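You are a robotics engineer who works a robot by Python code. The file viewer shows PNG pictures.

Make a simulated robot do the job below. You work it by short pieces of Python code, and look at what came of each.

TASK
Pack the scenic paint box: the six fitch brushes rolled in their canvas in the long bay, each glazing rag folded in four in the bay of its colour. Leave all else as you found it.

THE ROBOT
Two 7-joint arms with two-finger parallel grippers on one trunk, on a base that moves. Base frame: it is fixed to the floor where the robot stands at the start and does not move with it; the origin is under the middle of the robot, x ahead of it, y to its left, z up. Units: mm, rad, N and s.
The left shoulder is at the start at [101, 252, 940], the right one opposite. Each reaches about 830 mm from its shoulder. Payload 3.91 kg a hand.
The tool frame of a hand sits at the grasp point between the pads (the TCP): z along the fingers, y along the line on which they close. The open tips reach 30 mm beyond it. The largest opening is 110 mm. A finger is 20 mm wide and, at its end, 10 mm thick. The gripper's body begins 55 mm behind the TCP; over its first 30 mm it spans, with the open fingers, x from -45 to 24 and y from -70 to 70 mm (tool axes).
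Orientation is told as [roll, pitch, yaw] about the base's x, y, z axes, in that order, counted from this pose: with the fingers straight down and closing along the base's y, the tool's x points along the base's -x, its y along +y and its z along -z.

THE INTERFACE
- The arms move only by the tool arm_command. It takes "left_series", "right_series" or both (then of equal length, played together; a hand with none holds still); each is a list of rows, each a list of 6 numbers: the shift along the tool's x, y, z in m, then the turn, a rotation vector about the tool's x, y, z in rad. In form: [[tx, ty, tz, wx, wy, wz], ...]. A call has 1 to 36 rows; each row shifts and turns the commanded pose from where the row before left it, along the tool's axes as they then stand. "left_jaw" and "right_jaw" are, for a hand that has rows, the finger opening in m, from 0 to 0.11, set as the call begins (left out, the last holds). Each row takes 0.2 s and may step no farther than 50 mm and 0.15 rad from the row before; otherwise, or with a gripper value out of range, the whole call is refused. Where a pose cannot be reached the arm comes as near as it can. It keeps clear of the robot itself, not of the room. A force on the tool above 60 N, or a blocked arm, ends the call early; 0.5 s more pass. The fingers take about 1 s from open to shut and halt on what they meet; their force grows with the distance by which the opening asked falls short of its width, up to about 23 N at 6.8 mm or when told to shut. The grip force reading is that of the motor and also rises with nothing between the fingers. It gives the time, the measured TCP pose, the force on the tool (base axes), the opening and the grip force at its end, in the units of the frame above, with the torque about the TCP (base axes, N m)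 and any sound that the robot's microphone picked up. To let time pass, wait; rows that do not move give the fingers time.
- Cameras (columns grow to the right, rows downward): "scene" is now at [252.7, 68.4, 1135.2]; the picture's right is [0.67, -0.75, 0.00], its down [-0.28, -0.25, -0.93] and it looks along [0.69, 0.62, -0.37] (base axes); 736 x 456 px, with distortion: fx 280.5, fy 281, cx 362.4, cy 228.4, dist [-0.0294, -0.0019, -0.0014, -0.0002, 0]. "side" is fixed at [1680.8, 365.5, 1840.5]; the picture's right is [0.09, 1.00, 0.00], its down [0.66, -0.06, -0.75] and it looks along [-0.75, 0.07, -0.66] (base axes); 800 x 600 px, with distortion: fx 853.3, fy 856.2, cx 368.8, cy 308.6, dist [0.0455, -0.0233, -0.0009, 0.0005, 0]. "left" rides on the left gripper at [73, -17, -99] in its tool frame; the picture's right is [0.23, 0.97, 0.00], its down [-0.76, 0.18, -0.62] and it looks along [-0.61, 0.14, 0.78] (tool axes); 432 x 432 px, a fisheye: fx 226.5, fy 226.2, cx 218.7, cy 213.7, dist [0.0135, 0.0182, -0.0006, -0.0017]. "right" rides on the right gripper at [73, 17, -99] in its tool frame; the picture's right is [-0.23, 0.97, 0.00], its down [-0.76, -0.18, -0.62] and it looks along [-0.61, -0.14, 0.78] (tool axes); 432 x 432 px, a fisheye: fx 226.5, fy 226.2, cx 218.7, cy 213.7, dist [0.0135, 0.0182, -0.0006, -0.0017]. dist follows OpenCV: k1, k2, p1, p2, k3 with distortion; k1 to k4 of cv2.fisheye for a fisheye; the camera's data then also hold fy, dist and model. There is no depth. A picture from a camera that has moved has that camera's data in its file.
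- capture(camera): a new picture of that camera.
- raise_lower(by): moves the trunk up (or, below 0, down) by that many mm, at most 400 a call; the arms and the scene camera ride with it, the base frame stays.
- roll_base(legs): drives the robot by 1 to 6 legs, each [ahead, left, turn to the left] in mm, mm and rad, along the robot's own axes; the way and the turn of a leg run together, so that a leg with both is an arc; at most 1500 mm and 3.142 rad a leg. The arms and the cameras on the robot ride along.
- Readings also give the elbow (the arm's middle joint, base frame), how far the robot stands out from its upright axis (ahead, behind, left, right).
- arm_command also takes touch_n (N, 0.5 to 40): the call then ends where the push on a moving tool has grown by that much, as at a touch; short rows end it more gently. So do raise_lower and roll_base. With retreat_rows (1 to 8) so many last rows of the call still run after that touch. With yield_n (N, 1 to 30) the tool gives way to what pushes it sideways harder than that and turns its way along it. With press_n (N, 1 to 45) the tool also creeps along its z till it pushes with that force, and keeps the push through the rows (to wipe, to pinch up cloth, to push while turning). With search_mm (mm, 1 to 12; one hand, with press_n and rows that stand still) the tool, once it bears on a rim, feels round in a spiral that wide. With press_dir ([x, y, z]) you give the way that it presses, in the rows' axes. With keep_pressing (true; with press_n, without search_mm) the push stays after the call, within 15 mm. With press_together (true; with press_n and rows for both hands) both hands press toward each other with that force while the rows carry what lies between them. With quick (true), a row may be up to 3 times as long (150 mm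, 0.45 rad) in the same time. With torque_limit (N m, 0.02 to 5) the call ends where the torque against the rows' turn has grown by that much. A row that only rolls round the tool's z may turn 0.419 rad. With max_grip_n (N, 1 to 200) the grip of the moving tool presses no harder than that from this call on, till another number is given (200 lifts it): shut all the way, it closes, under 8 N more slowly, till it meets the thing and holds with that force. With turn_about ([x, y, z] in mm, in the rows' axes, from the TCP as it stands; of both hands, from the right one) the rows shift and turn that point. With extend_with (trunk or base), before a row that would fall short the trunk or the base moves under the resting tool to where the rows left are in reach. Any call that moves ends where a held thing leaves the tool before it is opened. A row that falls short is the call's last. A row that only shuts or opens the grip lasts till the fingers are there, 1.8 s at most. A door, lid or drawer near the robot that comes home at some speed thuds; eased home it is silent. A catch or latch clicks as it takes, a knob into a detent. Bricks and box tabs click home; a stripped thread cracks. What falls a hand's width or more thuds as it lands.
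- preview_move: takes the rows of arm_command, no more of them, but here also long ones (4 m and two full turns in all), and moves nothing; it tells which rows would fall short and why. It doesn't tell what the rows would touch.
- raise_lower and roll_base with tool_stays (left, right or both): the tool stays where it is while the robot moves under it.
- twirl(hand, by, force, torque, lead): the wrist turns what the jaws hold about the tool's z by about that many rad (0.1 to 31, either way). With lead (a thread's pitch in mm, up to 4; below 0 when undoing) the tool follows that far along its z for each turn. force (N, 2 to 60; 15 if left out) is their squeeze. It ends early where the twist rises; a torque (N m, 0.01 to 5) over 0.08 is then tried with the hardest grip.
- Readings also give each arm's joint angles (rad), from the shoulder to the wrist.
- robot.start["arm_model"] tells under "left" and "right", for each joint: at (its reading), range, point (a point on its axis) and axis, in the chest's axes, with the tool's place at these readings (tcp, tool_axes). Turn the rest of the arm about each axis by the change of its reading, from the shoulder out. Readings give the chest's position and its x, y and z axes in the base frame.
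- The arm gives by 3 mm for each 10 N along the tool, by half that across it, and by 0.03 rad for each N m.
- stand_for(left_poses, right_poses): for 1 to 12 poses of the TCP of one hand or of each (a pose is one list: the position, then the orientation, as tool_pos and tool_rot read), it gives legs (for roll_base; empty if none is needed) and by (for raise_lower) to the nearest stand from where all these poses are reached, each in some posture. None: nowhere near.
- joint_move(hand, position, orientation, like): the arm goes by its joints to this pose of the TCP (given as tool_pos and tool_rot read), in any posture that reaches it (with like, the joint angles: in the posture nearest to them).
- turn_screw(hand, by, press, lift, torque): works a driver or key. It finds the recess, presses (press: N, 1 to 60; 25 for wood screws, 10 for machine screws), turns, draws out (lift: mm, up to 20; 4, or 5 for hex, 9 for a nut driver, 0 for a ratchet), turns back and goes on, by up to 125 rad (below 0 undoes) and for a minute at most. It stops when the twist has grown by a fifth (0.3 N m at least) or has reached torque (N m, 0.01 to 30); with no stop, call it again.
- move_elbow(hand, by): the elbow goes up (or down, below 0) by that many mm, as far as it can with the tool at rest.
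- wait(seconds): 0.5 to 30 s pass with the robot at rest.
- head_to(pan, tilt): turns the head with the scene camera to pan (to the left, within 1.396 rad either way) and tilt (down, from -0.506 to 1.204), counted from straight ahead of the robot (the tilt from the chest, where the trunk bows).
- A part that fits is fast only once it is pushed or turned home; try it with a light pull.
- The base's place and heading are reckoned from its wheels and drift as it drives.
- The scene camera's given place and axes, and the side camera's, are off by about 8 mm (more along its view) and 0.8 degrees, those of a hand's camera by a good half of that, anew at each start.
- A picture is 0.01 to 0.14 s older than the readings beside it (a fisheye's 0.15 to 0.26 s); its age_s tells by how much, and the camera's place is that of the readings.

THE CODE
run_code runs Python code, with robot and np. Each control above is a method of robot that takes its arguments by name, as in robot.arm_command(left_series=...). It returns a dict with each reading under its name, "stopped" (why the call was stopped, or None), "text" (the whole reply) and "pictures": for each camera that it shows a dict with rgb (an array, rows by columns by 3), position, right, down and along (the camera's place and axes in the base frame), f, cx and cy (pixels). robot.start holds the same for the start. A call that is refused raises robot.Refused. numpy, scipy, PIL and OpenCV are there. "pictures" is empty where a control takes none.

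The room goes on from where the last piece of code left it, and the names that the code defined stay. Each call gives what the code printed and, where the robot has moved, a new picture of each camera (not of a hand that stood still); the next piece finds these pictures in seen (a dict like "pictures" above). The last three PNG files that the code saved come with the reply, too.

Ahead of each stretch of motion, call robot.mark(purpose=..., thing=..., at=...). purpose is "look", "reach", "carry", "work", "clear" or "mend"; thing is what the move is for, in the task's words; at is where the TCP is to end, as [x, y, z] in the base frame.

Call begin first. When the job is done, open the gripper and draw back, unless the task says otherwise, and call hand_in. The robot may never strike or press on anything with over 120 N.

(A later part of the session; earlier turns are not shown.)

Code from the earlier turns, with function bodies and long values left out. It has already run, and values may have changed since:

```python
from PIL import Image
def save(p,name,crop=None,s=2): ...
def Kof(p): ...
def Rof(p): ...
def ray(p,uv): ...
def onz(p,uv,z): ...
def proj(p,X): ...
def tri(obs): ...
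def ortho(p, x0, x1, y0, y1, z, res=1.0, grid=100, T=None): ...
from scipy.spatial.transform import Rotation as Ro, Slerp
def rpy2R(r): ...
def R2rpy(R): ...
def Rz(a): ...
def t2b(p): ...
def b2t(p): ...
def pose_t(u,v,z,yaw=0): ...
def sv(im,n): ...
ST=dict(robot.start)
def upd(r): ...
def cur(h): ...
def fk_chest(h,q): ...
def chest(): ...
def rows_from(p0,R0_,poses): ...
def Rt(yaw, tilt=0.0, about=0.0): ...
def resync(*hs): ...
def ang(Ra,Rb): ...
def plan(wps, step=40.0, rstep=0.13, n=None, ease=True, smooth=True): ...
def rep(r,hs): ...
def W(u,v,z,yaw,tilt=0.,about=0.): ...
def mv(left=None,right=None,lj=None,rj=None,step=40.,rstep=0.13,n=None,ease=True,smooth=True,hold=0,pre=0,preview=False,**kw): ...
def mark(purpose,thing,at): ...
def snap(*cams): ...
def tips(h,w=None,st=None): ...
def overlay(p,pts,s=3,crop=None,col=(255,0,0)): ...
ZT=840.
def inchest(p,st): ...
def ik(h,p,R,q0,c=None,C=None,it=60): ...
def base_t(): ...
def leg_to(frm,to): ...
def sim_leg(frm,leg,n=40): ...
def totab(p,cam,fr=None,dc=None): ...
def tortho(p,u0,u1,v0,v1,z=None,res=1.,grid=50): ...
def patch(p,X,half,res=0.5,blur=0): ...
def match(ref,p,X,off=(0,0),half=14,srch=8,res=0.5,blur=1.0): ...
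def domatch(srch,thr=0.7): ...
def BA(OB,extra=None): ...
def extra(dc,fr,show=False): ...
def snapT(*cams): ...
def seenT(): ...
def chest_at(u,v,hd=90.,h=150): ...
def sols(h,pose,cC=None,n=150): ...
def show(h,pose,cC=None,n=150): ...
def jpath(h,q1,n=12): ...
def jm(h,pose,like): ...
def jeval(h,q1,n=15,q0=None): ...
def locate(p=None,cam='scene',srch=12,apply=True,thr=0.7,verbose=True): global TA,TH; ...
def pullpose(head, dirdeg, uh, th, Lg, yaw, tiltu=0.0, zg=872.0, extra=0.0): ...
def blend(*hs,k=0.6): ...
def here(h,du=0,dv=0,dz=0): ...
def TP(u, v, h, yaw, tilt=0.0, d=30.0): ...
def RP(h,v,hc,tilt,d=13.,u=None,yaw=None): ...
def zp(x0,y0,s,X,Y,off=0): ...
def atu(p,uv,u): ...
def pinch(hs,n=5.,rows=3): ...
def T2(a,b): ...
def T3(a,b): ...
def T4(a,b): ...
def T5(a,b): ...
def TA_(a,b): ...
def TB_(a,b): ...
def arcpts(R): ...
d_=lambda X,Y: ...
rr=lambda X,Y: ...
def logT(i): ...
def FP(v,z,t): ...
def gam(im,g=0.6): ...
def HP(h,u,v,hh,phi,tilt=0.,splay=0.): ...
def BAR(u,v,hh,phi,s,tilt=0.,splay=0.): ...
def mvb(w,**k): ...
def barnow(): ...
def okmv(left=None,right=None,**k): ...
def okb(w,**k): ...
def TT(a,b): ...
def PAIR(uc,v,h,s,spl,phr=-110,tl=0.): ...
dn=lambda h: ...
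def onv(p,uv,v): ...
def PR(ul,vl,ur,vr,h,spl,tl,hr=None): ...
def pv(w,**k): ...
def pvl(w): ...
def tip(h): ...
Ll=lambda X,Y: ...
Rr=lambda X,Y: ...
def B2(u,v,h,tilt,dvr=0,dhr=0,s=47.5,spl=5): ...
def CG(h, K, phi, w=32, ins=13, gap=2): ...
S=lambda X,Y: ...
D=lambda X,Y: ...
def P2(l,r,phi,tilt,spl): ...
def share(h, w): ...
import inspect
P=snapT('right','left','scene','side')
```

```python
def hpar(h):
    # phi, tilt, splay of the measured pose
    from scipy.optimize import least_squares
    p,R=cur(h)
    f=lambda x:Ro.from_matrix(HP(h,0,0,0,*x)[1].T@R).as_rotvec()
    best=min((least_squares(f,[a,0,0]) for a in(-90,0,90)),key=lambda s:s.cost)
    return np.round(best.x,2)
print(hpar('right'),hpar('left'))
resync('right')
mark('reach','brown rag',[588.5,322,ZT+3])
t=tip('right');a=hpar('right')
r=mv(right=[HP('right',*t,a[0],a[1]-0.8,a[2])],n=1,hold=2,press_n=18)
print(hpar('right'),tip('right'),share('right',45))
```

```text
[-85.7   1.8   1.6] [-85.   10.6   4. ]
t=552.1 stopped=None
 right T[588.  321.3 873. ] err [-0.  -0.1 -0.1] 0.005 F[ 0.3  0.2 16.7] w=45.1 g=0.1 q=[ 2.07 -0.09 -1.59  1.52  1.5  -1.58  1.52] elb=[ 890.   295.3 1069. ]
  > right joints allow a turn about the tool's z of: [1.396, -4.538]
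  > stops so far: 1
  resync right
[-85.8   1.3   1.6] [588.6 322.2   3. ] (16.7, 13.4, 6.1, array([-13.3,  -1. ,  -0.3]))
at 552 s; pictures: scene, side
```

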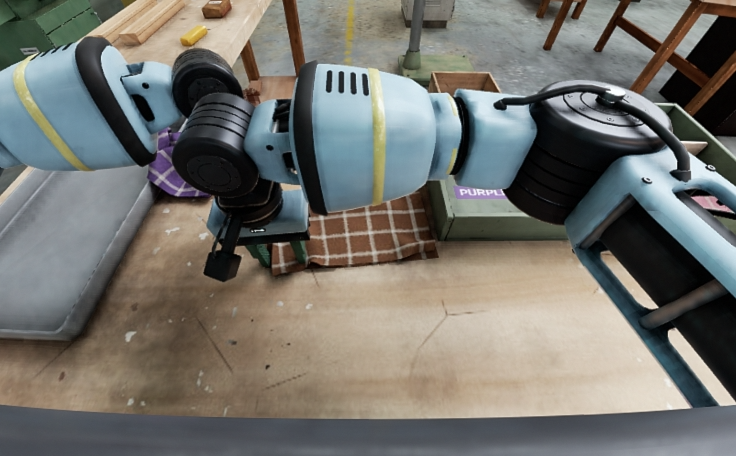

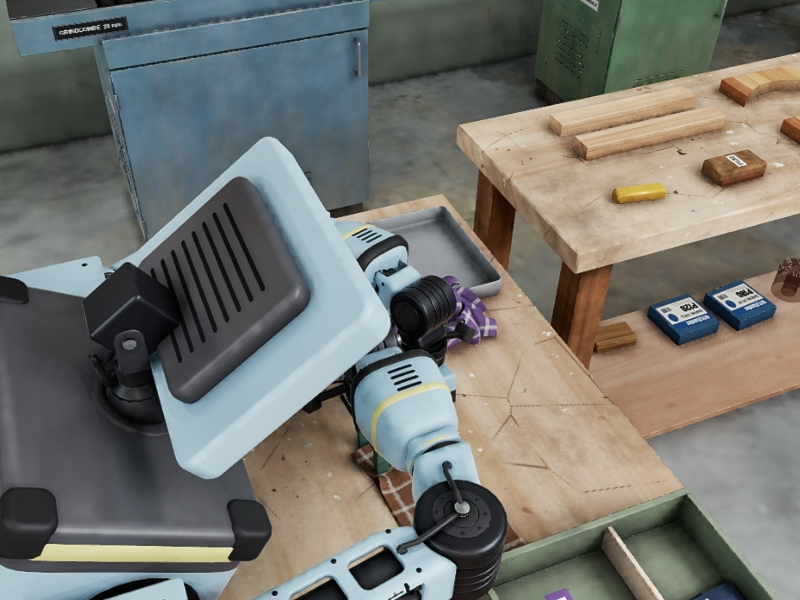

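```python
mark('reach','brown rag',[596,322.5,ZT+3])
t=tip('right');a=hpar('right')
r=mv(right=[HP('right',t[0]+8,t[1]+0.6,t[2],a[0],a[1]+0.5,a[2])],n=4,hold=1,press_n=16,rj=0,ease=False)
print(hpar('right'),tip('right'),share('right',3))
P=snapT('right','left','scene')
sv(np.array(Image.fromarray(P['right']['rgb']).resize((1000,1000),Image.LANCZOS)),'a.png')
sv(tortho(P['scene'],500,900,230,500,z=ZT+3,res=0.4,grid=50),'b.png')
```

```text
t=553.4 stopped=None
 right T[593.5 321.  871.7] err [-2.2 -0.9 -1.3] 0.007 F[ 1.3  2.2 18.7] w=4.4 g=14.8 q=[ 2.07 -0.07 -1.59  1.54  1.5  -1.59  1.53] elb=[ 897.4  295.2 1071.4]
  > right joints allow a turn about the tool's z of: [1.396, -4.538]
  > stops so far: 1
  resync right
[-85.8   2.1   1.8] [594.6 322.    1.7] (18.6, -2.4, 8.4, array([2.4, 0.2, 0.1]))
at 553 s; pictures: scene, right, side, a.png, b.png
```

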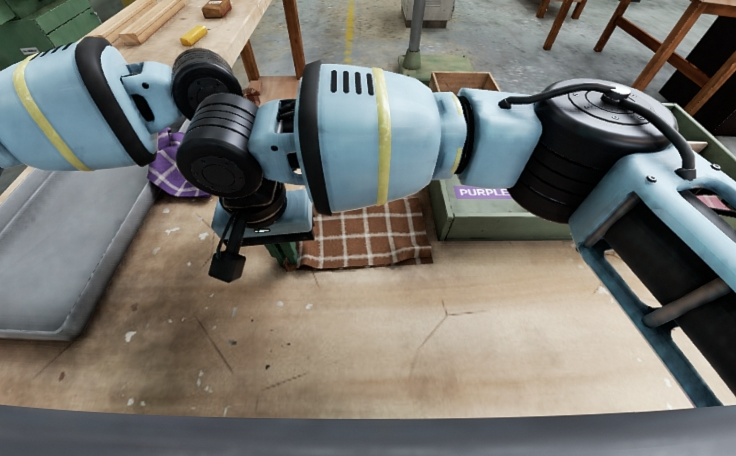

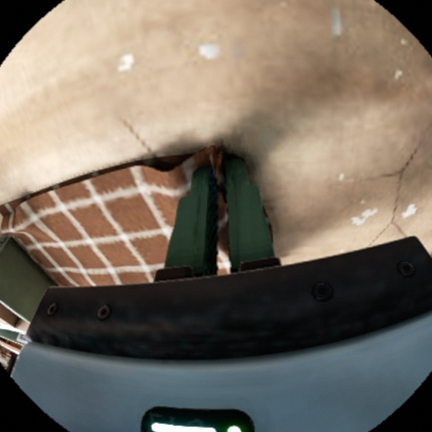

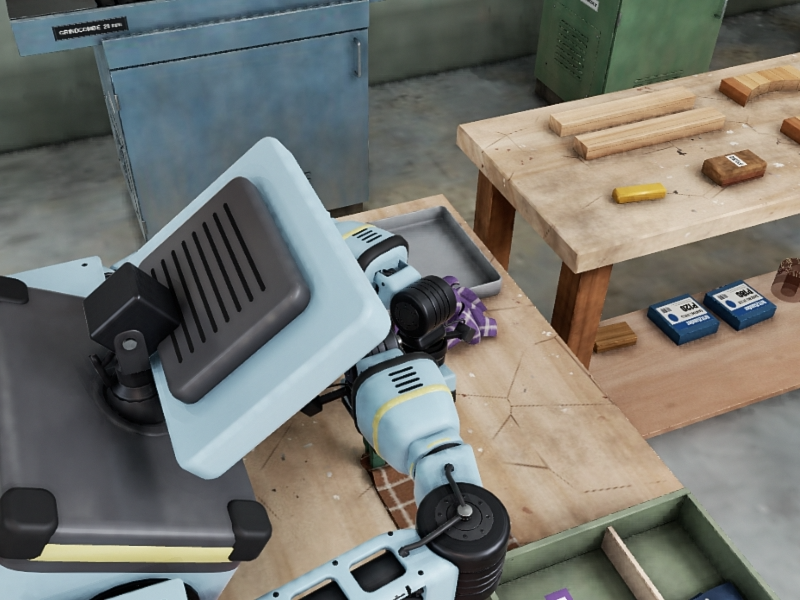

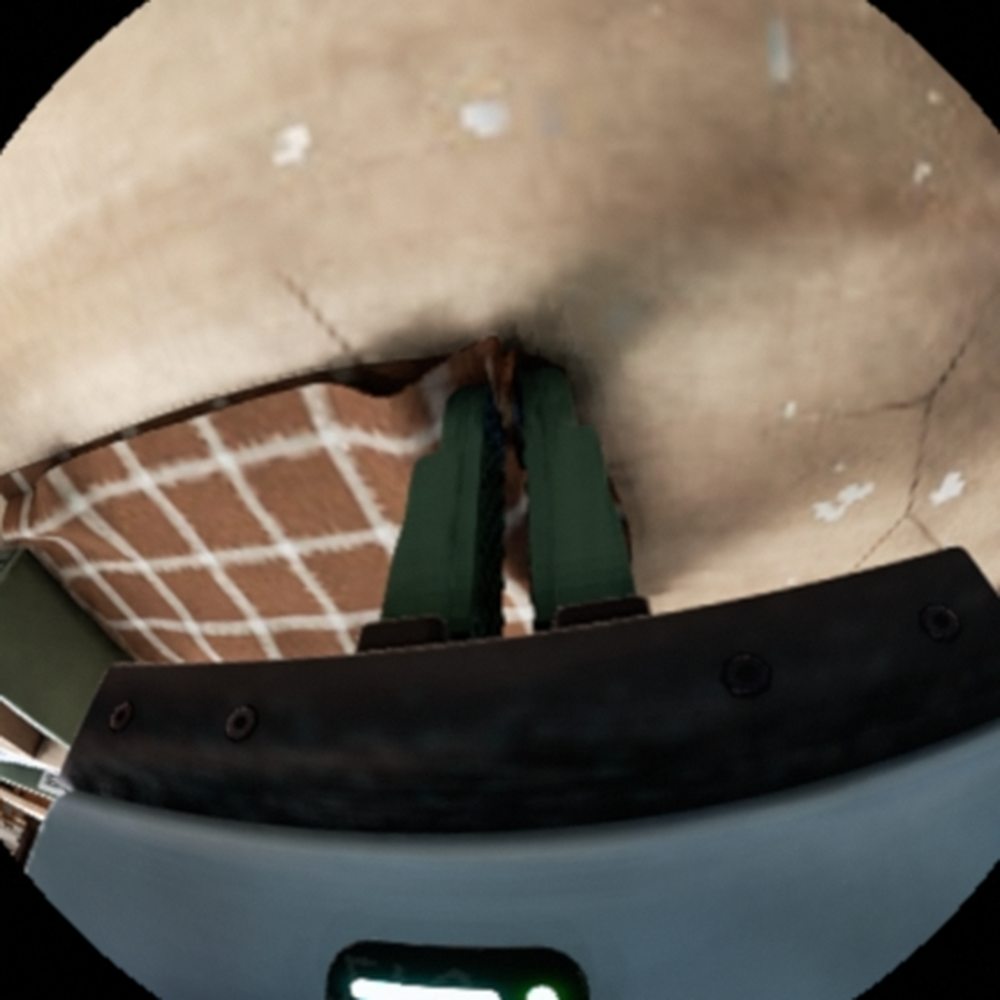

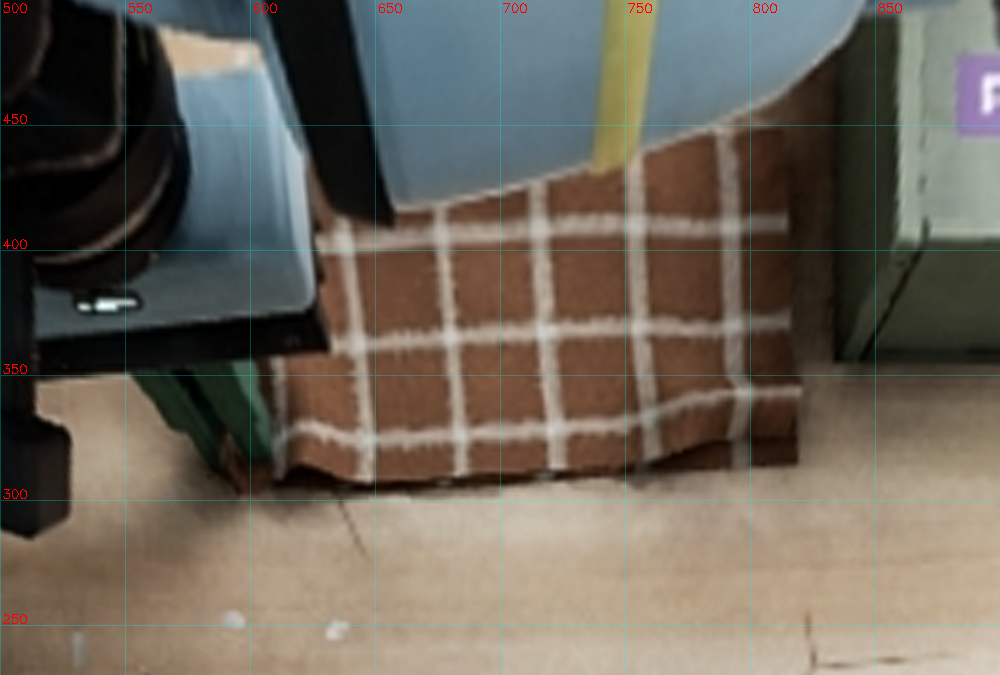

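```python
def BD(u,v,h,phi,s,tilt,spl,dh=0,dphi=0):
    c,sn=np.cos(np.radians(phi)),np.sin(np.radians(phi))
    return HP('left',u-s*c,v-s*sn,h+dh/2,phi+dphi,tilt,spl),HP('right',u+s*c,v+s*sn,h-dh/2,phi+dphi,tilt,spl)
resync()
print(barnow())
w1=[BD(590,364.5,32,-79,43.5,9,4,dh=4,dphi=-5),BD(606,368,72,-79,43.5,9,4,dh=7,dphi=-3),BD(630,374,115,-75,43.5,9,4.5,dh=9,dphi=0)]
w2=[BD(670,386,180,-60,43.5,9,5,dh=9),BD(703,396,243,-37,43.5,9,5,dh=9),BD(716,397,292,-14,43.5,9,5,dh=9),BD(718,394,316,0,43.5,10,5,dh=9)]
print(pvl(w1+w2))
mark('carry','brown rag',[630,374,ZT+115])
r=okb(w1,step=25)
P=snapT('right','left','scene')
sv(np.hstack([np.array(Image.fromarray(P[c]['rgb']).resize((700,700),Image.LANCZOS)) for c in('left','right')]),'a.png')
sv(np.array(Image.fromarray(P['scene']['rgb'][100:330,200:500]).resize((1200,920),Image.LANCZOS)),'b.png')
```

```text
(np.float64(585.5099363787429), np.float64(363.4600288460475), np.float64(5.512292513159991), np.float64(-77.66527752736216), np.float64(42.46792940622124))
every row is in reach
6 rows: every row is in reach
t=555.1 stopped=None
 left T[614.7 419.7 990.4] err [1.1 2.6 1.4] 0.005 F[ 1.  -1.9  2. ] w=2.6 g=23.2 q=[ 2.29  0.49 -1.55  1.62  1.84 -1.52 -1.74] elb=[ 314.6  273.4 1145.2]
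 right T[638.7 329.1 973.6] err [ 1.4  0.6 -6.4] 0.005 F[-1.4  3.8  2.2] w=3.2 g=23.3 q=[ 2.29  0.01 -1.54  1.63  1.65 -1.72  1.34] elb=[ 923.3  292.6 1149.7]
  > left joints allow a turn about the tool's z of: [1.222, -2.443]
  > right joints allow a turn about the tool's z of: [1.745, -4.189]
  > stops so far: 1
at 555 s; pictures: scene, right, left, side, a.png, b.png
```

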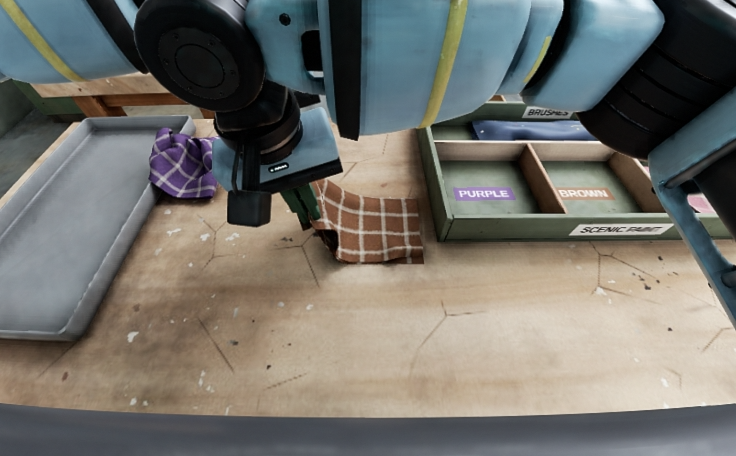

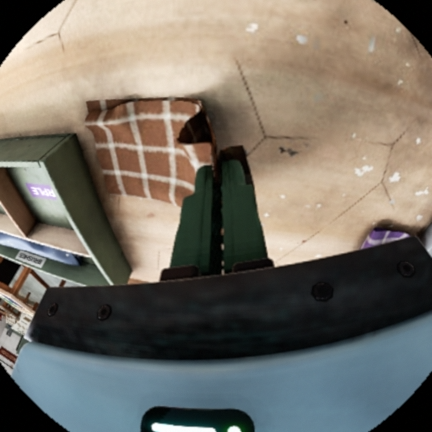

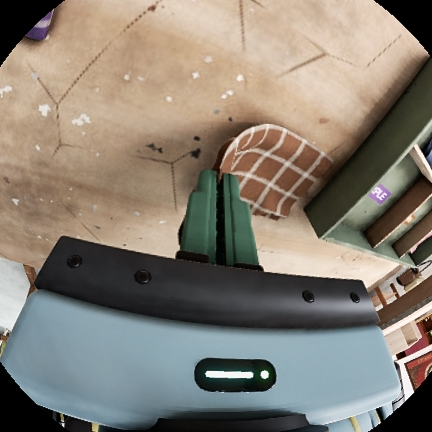

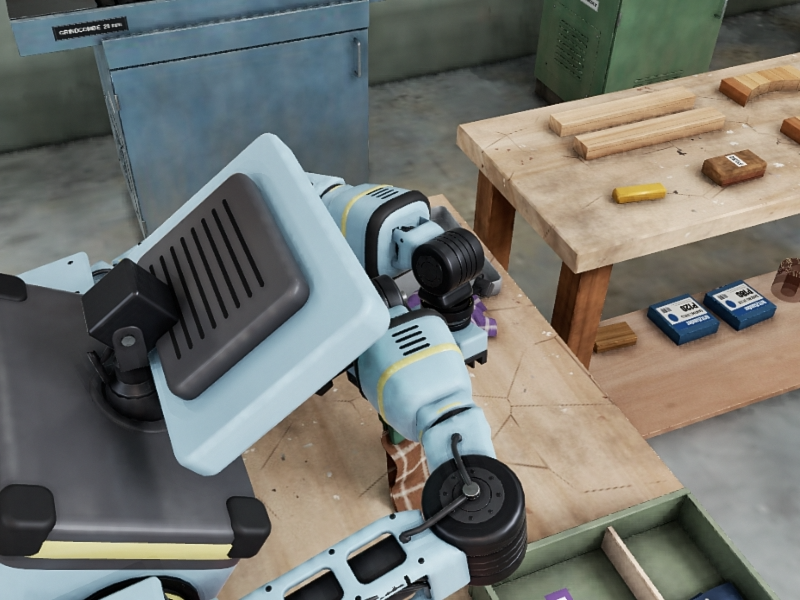

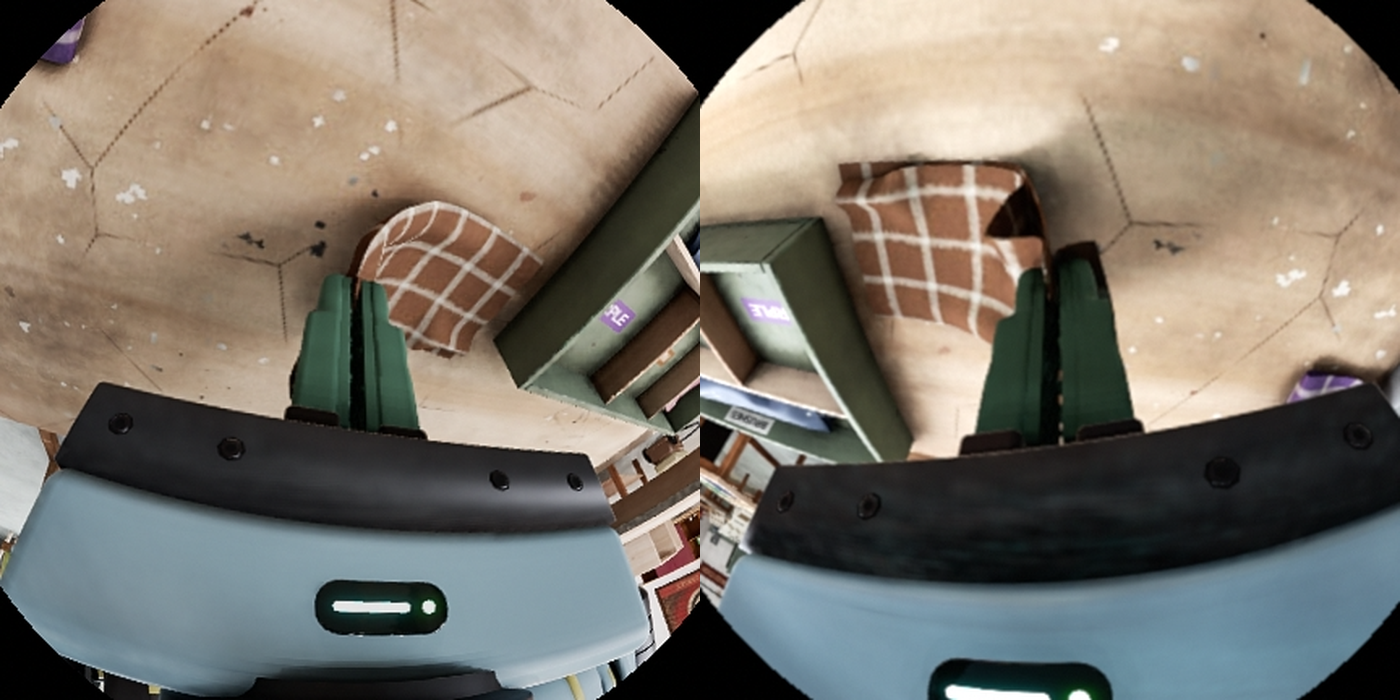

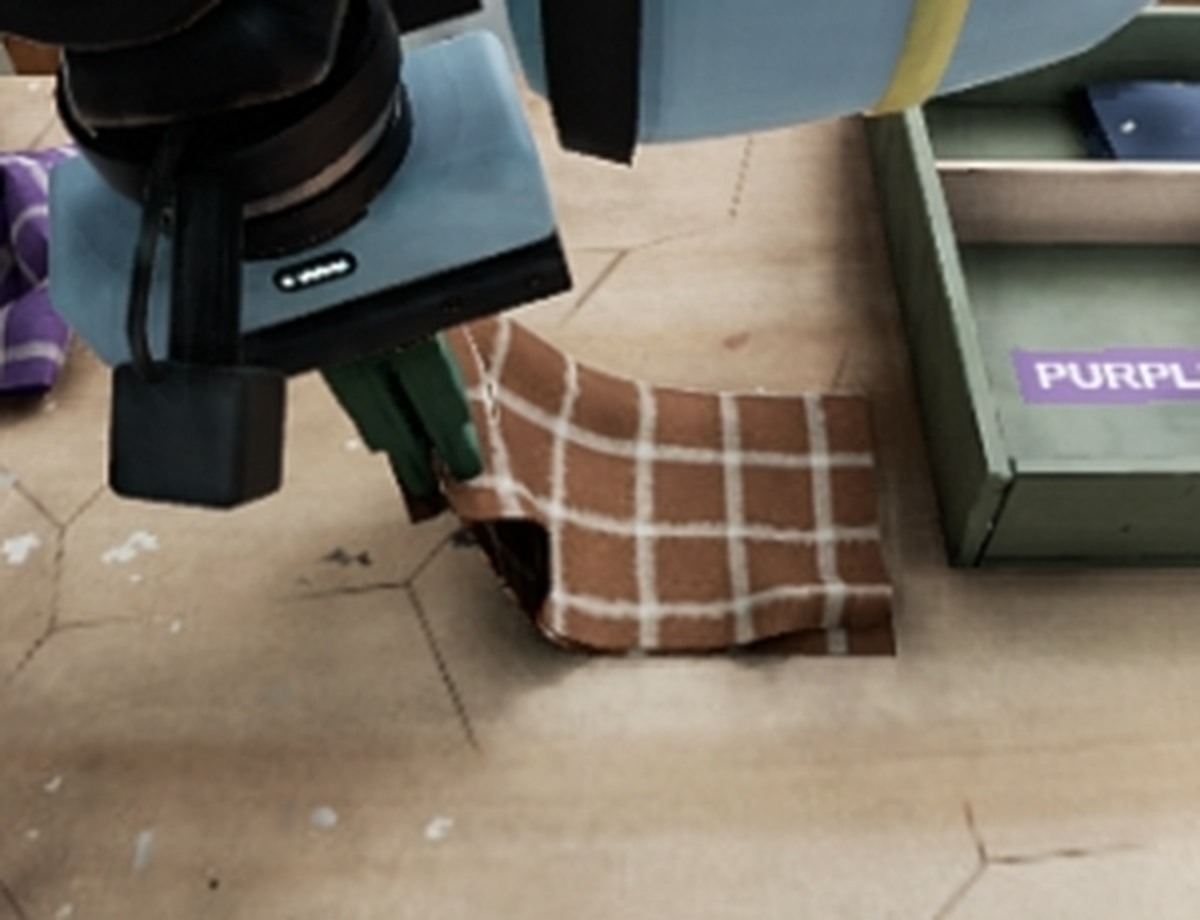

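```python
resync()
mark('carry','brown rag',[718,394,ZT+316])
r=okb(w2,step=30,rstep=0.10)
P=snapT('right','left','scene','side')
print(tip('left'),tip('right'))
sv(np.hstack([np.array(Image.fromarray(P[c]['rgb']).resize((700,700),Image.LANCZOS)) for c in('left','right')]),'a.png')
sv(np.array(Image.fromarray(P['scene']['rgb'][0:300,220:520]).resize((1050,1050),Image.LANCZOS)),'b.png')
```

```text
15 rows: every row is in reach
t=558.9 stopped=None
 left T[ 671.   387.8 1186.1] err [-0.9 -1.  -3.8] 0.004 F[-0.   0.6  0.2] w=2.6 g=23.1 q=[ 2.74  0.27 -1.56  1.42  2.02 -1.68 -0.36] elb=[ 387.2  237.8 1281.1]
 right T[ 763.7  389.7 1182.1] err [-0.5  0.9  1.2] 0.007 F[-0.1 -0.2 -0.5] w=3.2 g=23.1 q=[ 2.58  0.36 -1.36  1.5   1.88 -1.82 -0.36] elb=[1037.2  249.1 1239.2]
  > left joints allow a turn about the tool's z of: [2.618, -1.92]
  > right joints allow a turn about the tool's z of: [3.491, -2.618]
  > stops so far: 1
[673.5 392.9 316.6] [761.1 394.9 312.7]
at 559 s; pictures: scene, right, left, side, a.png, b.png
```

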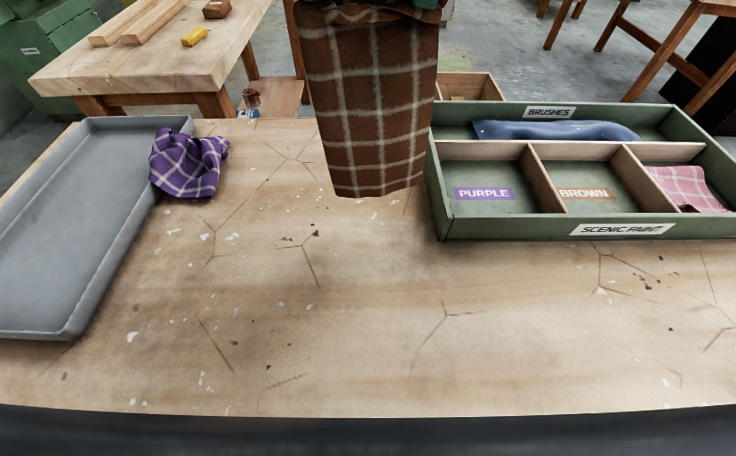

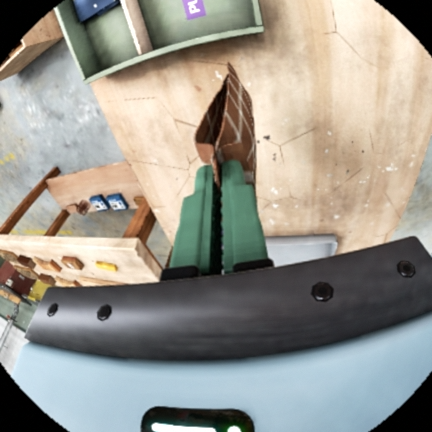

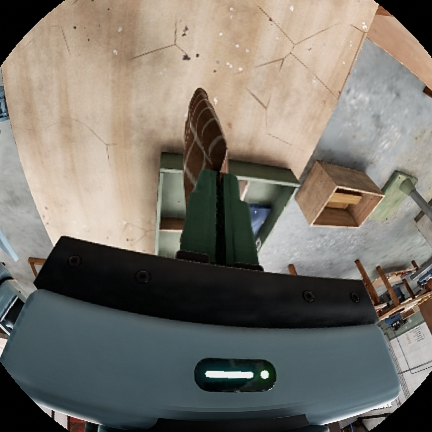

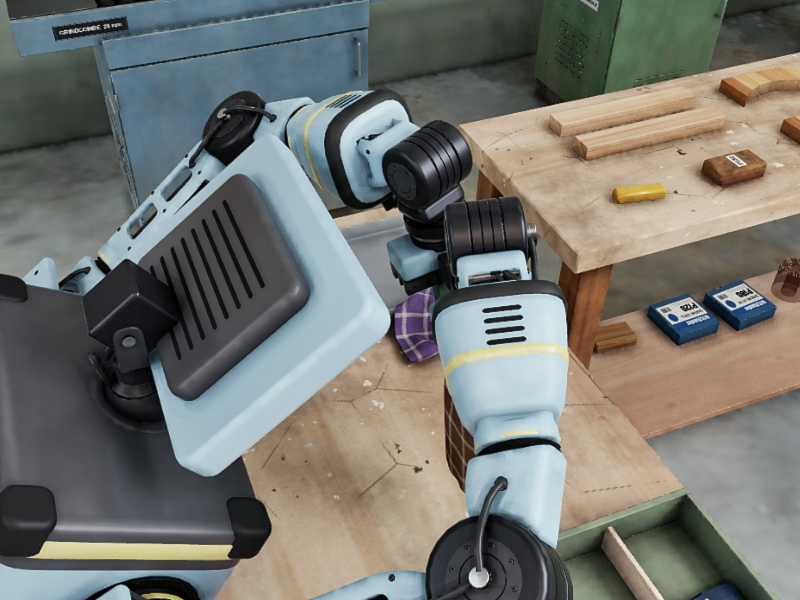

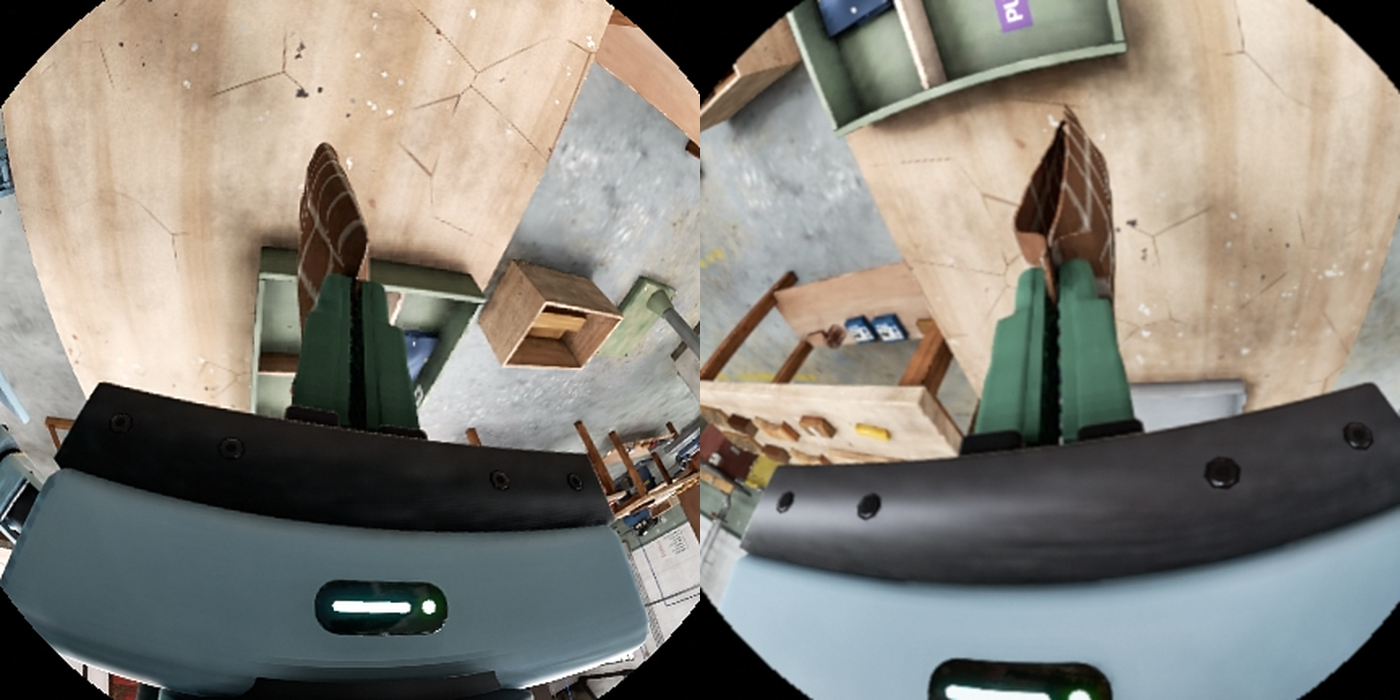

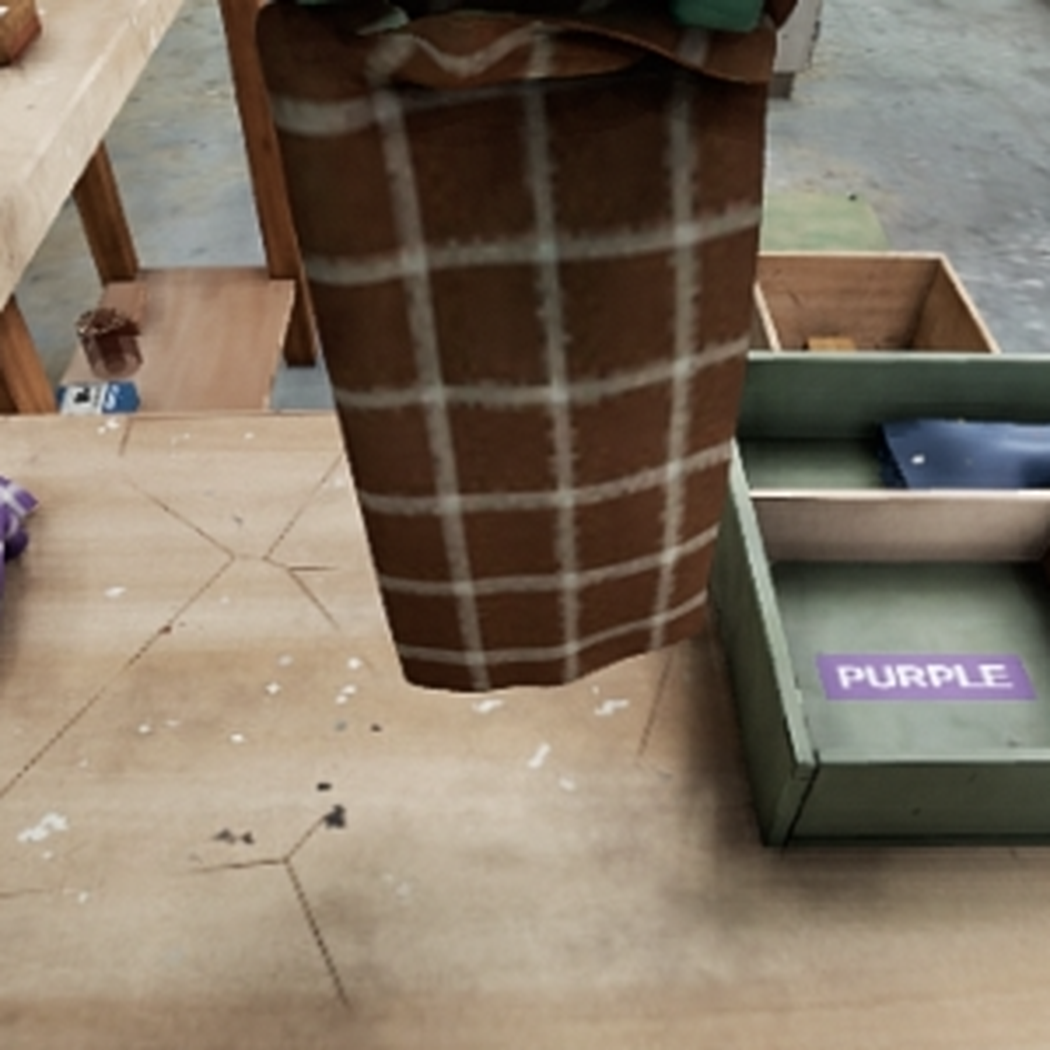

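```python
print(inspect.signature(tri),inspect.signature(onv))
S=P['scene']
print('BR',tri([(S,(421.4,180.6)),(P['right'],(226.5,66))]))
print('BL',tri([(S,(335.1,195.1)),(P['left'],(200.6,88.3))]))
for nm,(x,y) in dict(bl=(403,683),br=(705,632),l1=(272,112),l2=(305,272),l3=(335,400),l4=(360,502),l5=(380,585),l6=(395,652),r2=(760,215),r3=(748,350),r4=(732,455),r5=(718,535),r6=(706,600),flapR=(772,82),flapM=(590,62),flapL=(400,92),tl=(258,10)).items():
    print(nm,np.round(onv(S,(220+x/3.5,y/3.5),392)-[0,0,ZT]))
sv(gam(np.array(Image.fromarray(S['rgb'][0:80,280:460]).resize((1260,560),Image.LANCZOS)),0.6) if 'gam' in globals() else None,'a.png')
sv(np.array(Image.fromarray(P['right']['rgb'][40:230,150:300]).resize((900,1140),Image.LANCZOS)),'b.png')
```

```text
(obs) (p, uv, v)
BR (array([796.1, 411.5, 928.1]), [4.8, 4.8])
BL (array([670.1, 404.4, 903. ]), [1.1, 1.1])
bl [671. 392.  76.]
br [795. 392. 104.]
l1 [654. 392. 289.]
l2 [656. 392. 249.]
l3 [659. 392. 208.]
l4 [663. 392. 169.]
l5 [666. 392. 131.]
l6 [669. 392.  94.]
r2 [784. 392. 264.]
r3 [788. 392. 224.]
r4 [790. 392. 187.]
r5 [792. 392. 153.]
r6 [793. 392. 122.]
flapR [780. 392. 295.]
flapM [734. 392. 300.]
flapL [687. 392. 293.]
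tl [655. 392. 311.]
at 559 s; pictures: a.png, b.png
```

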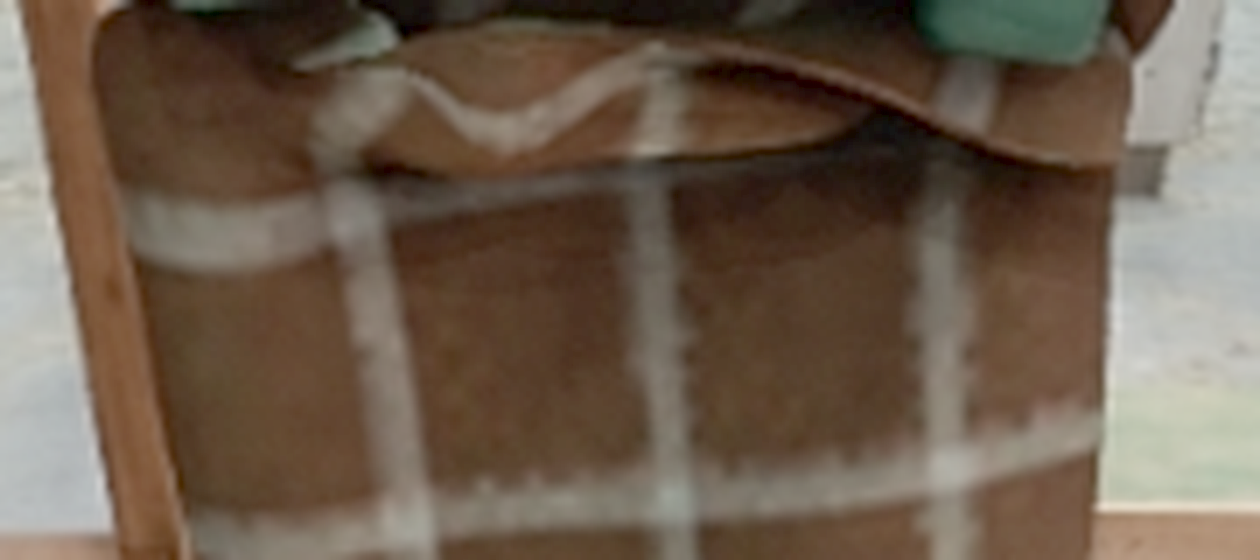

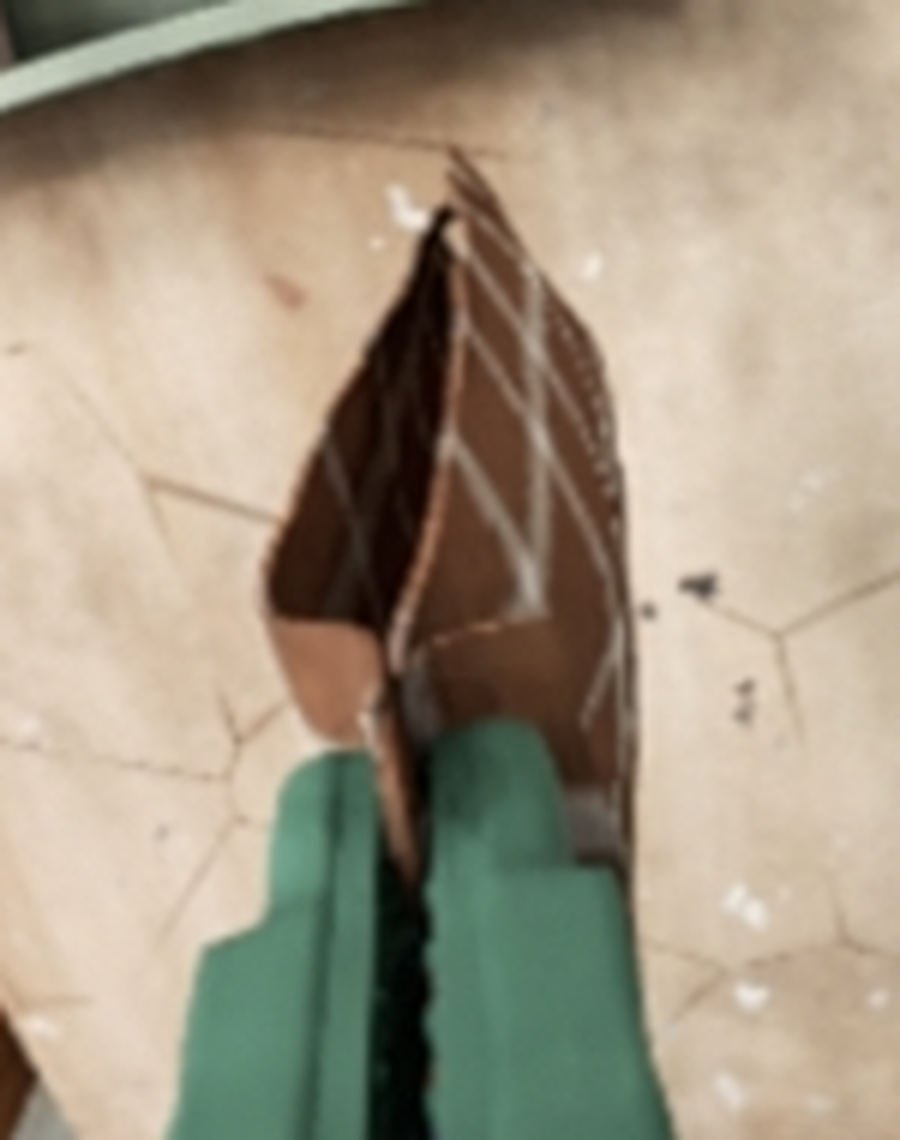

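```python
resync()
mark('carry','brown rag',[1122,325,ZT+322])
r=okb([BD(717.5,394,322,0,43.5,11,5,dh=15)],n=2)
b=base_t();print(b)
r=upd(robot.roll_base(legs=[leg_to(base_t(),[1098,-177,np.pi/2])]));print(r['stopped']);resync();locate()
print(base_t(),tip('left'),tip('right'))
P=snapT('right','left','scene','side')
sv(tortho(P['scene'],950,1350,280,600,z=ZT+66,res=0.4,grid=50),'a.png')
```

```text
2 rows: every row is in reach
t=560.2 stopped=None
 left T[ 672.1  386.6 1198.3] err [ 0.7 -1.7 -0.5] 0.006 F[ 1.2 -0.1 -0.5] w=2.6 g=22.9 q=[ 2.76  0.26 -1.55  1.41  2.02 -1.7  -0.37] elb=[ 388.5  235.  1285.9]
 right T[ 763.6  389.  1182.1] err [ 0.   0.7 -1.7] 0.006 F[ 0.2 -0.5 -0.1] w=3.2 g=22.8 q=[ 2.59  0.36 -1.36  1.51  1.87 -1.81 -0.35] elb=[1041.   247.2 1240. ]
  > left joints allow a turn about the tool's z of: [2.618, -1.571]
  > right joints allow a turn about the tool's z of: [3.491, -2.618]
  > stops so far: 1
[ 693.  -107.9    1.6]
None
locate scene n 20 of 20 shift [-3.5  3.2] at [1008.5  321.5] turn 0.14 rms 0.37
 base [1100.9 -167.1   90.4]
[1100.9 -167.1    1.6] [1076.9  325.4  329.6] [1164.9  327.1  313.2]
at 565 s; pictures: scene, right, left, side, a.png
```

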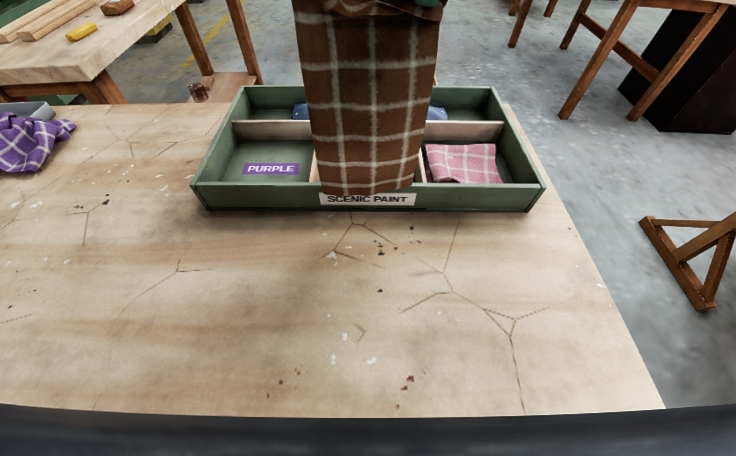

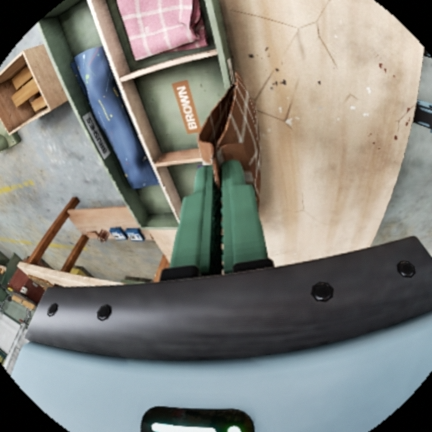

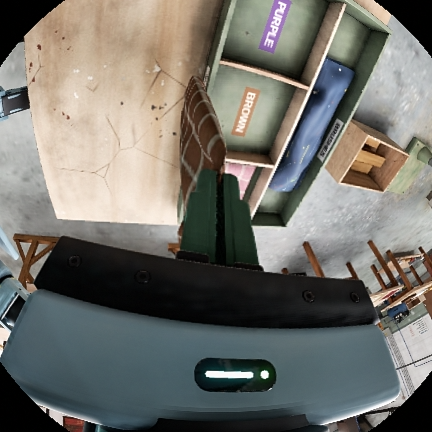

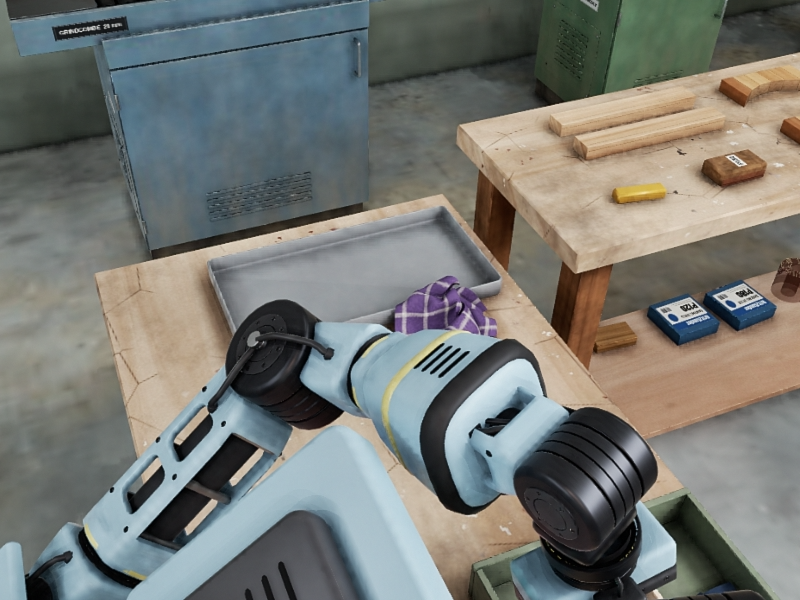

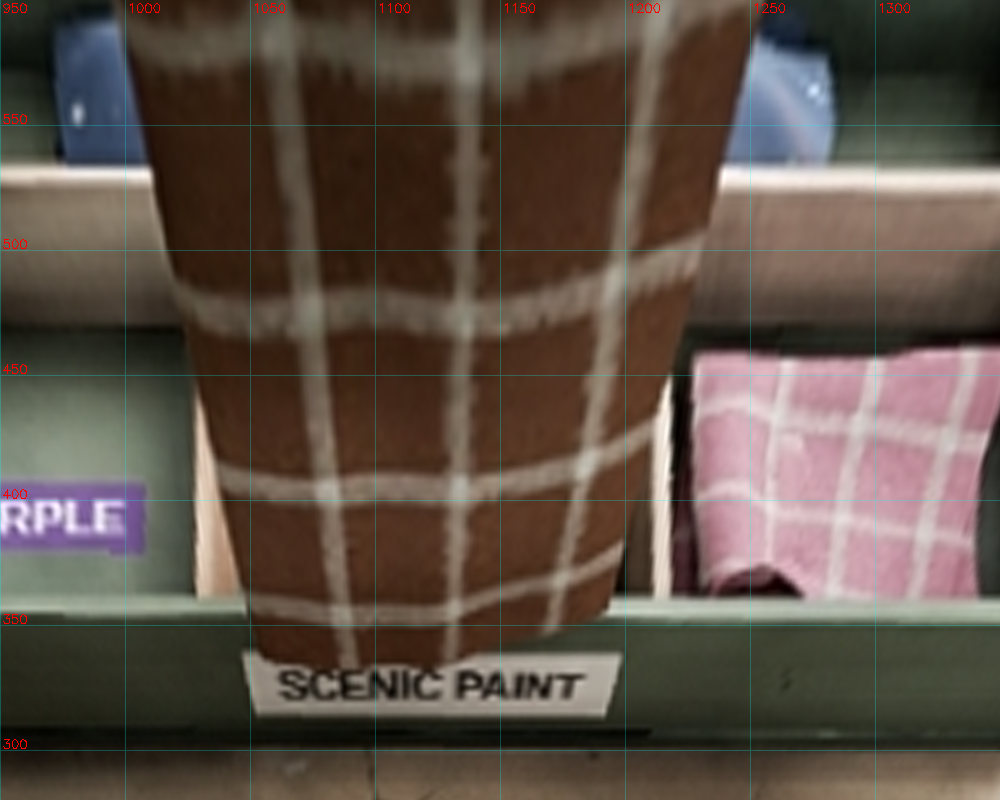

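```python
def BS(u,v,h,tilt,a,D=15,s=43.5,spl=5):
    # a: way from the hands to the strip's middle, in degrees from straight down (+ = away from me)
    dv,dh=np.sin(np.radians(a))*D/2,-np.cos(np.radians(a))*D/2
    return HP('left',u-s,v-dv,h-dh,0,tilt,spl),HP('right',u+s,v+dv,h+dh,0,tilt,spl)
resync()
uc=1121
wa=[BS(uc,320,300,12,0),BS(uc,324,277,14,0),BS(uc,360,271,18,0),BS(uc,392,253,23,-8),BS(uc,415,211,27,-12),BS(uc,452,170,30,-18),BS(uc,495,134,33,-25),BS(uc,530,112,35,-32)]
print(pvl(wa))
mark('carry','brown rag',[uc,530,ZT+112])
r=okb(wa,step=20)
P=snapT('right','left','scene','side')
print(tip('left'),tip('right'))
sv(np.hstack([np.array(Image.fromarray(P[c]['rgb']).resize((700,700),Image.LANCZOS)) for c in('left','right')]),'a.png')
```

```text
every row is in reach
17 rows: every row is in reach
t=568.7 stopped=None
 left T[1075.1  516.5  982.6] err [ 0.2 -0.3 -0.2] 0.003 F[ 0.2 -0.4  0.2] w=2.7 g=23.0 q=[ 2.38  0.2  -1.83  1.27  1.37 -1.09 -0.43] elb=[ 815.2  225.9 1166.6]
 right T[1166.7  508.6  970.2] err [-0.4 -0.3  0.1] 0.003 F[-0.6 -0.9 -0.5] w=3.2 g=23.2 q=[ 2.23  0.34 -1.62  1.39  1.18 -1.21 -0.45] elb=[1435.7  226.4 1123. ]
  > left joints allow a turn about the tool's z of: [2.443, -2.443]
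  > right joints allow a turn about the tool's z of: [4.363, -2.618]
  > stops so far: 1
[1077.7  533.6  118.1] [1164.1  525.7  105.7]
at 569 s; pictures: scene, right, left, side, a.png
```

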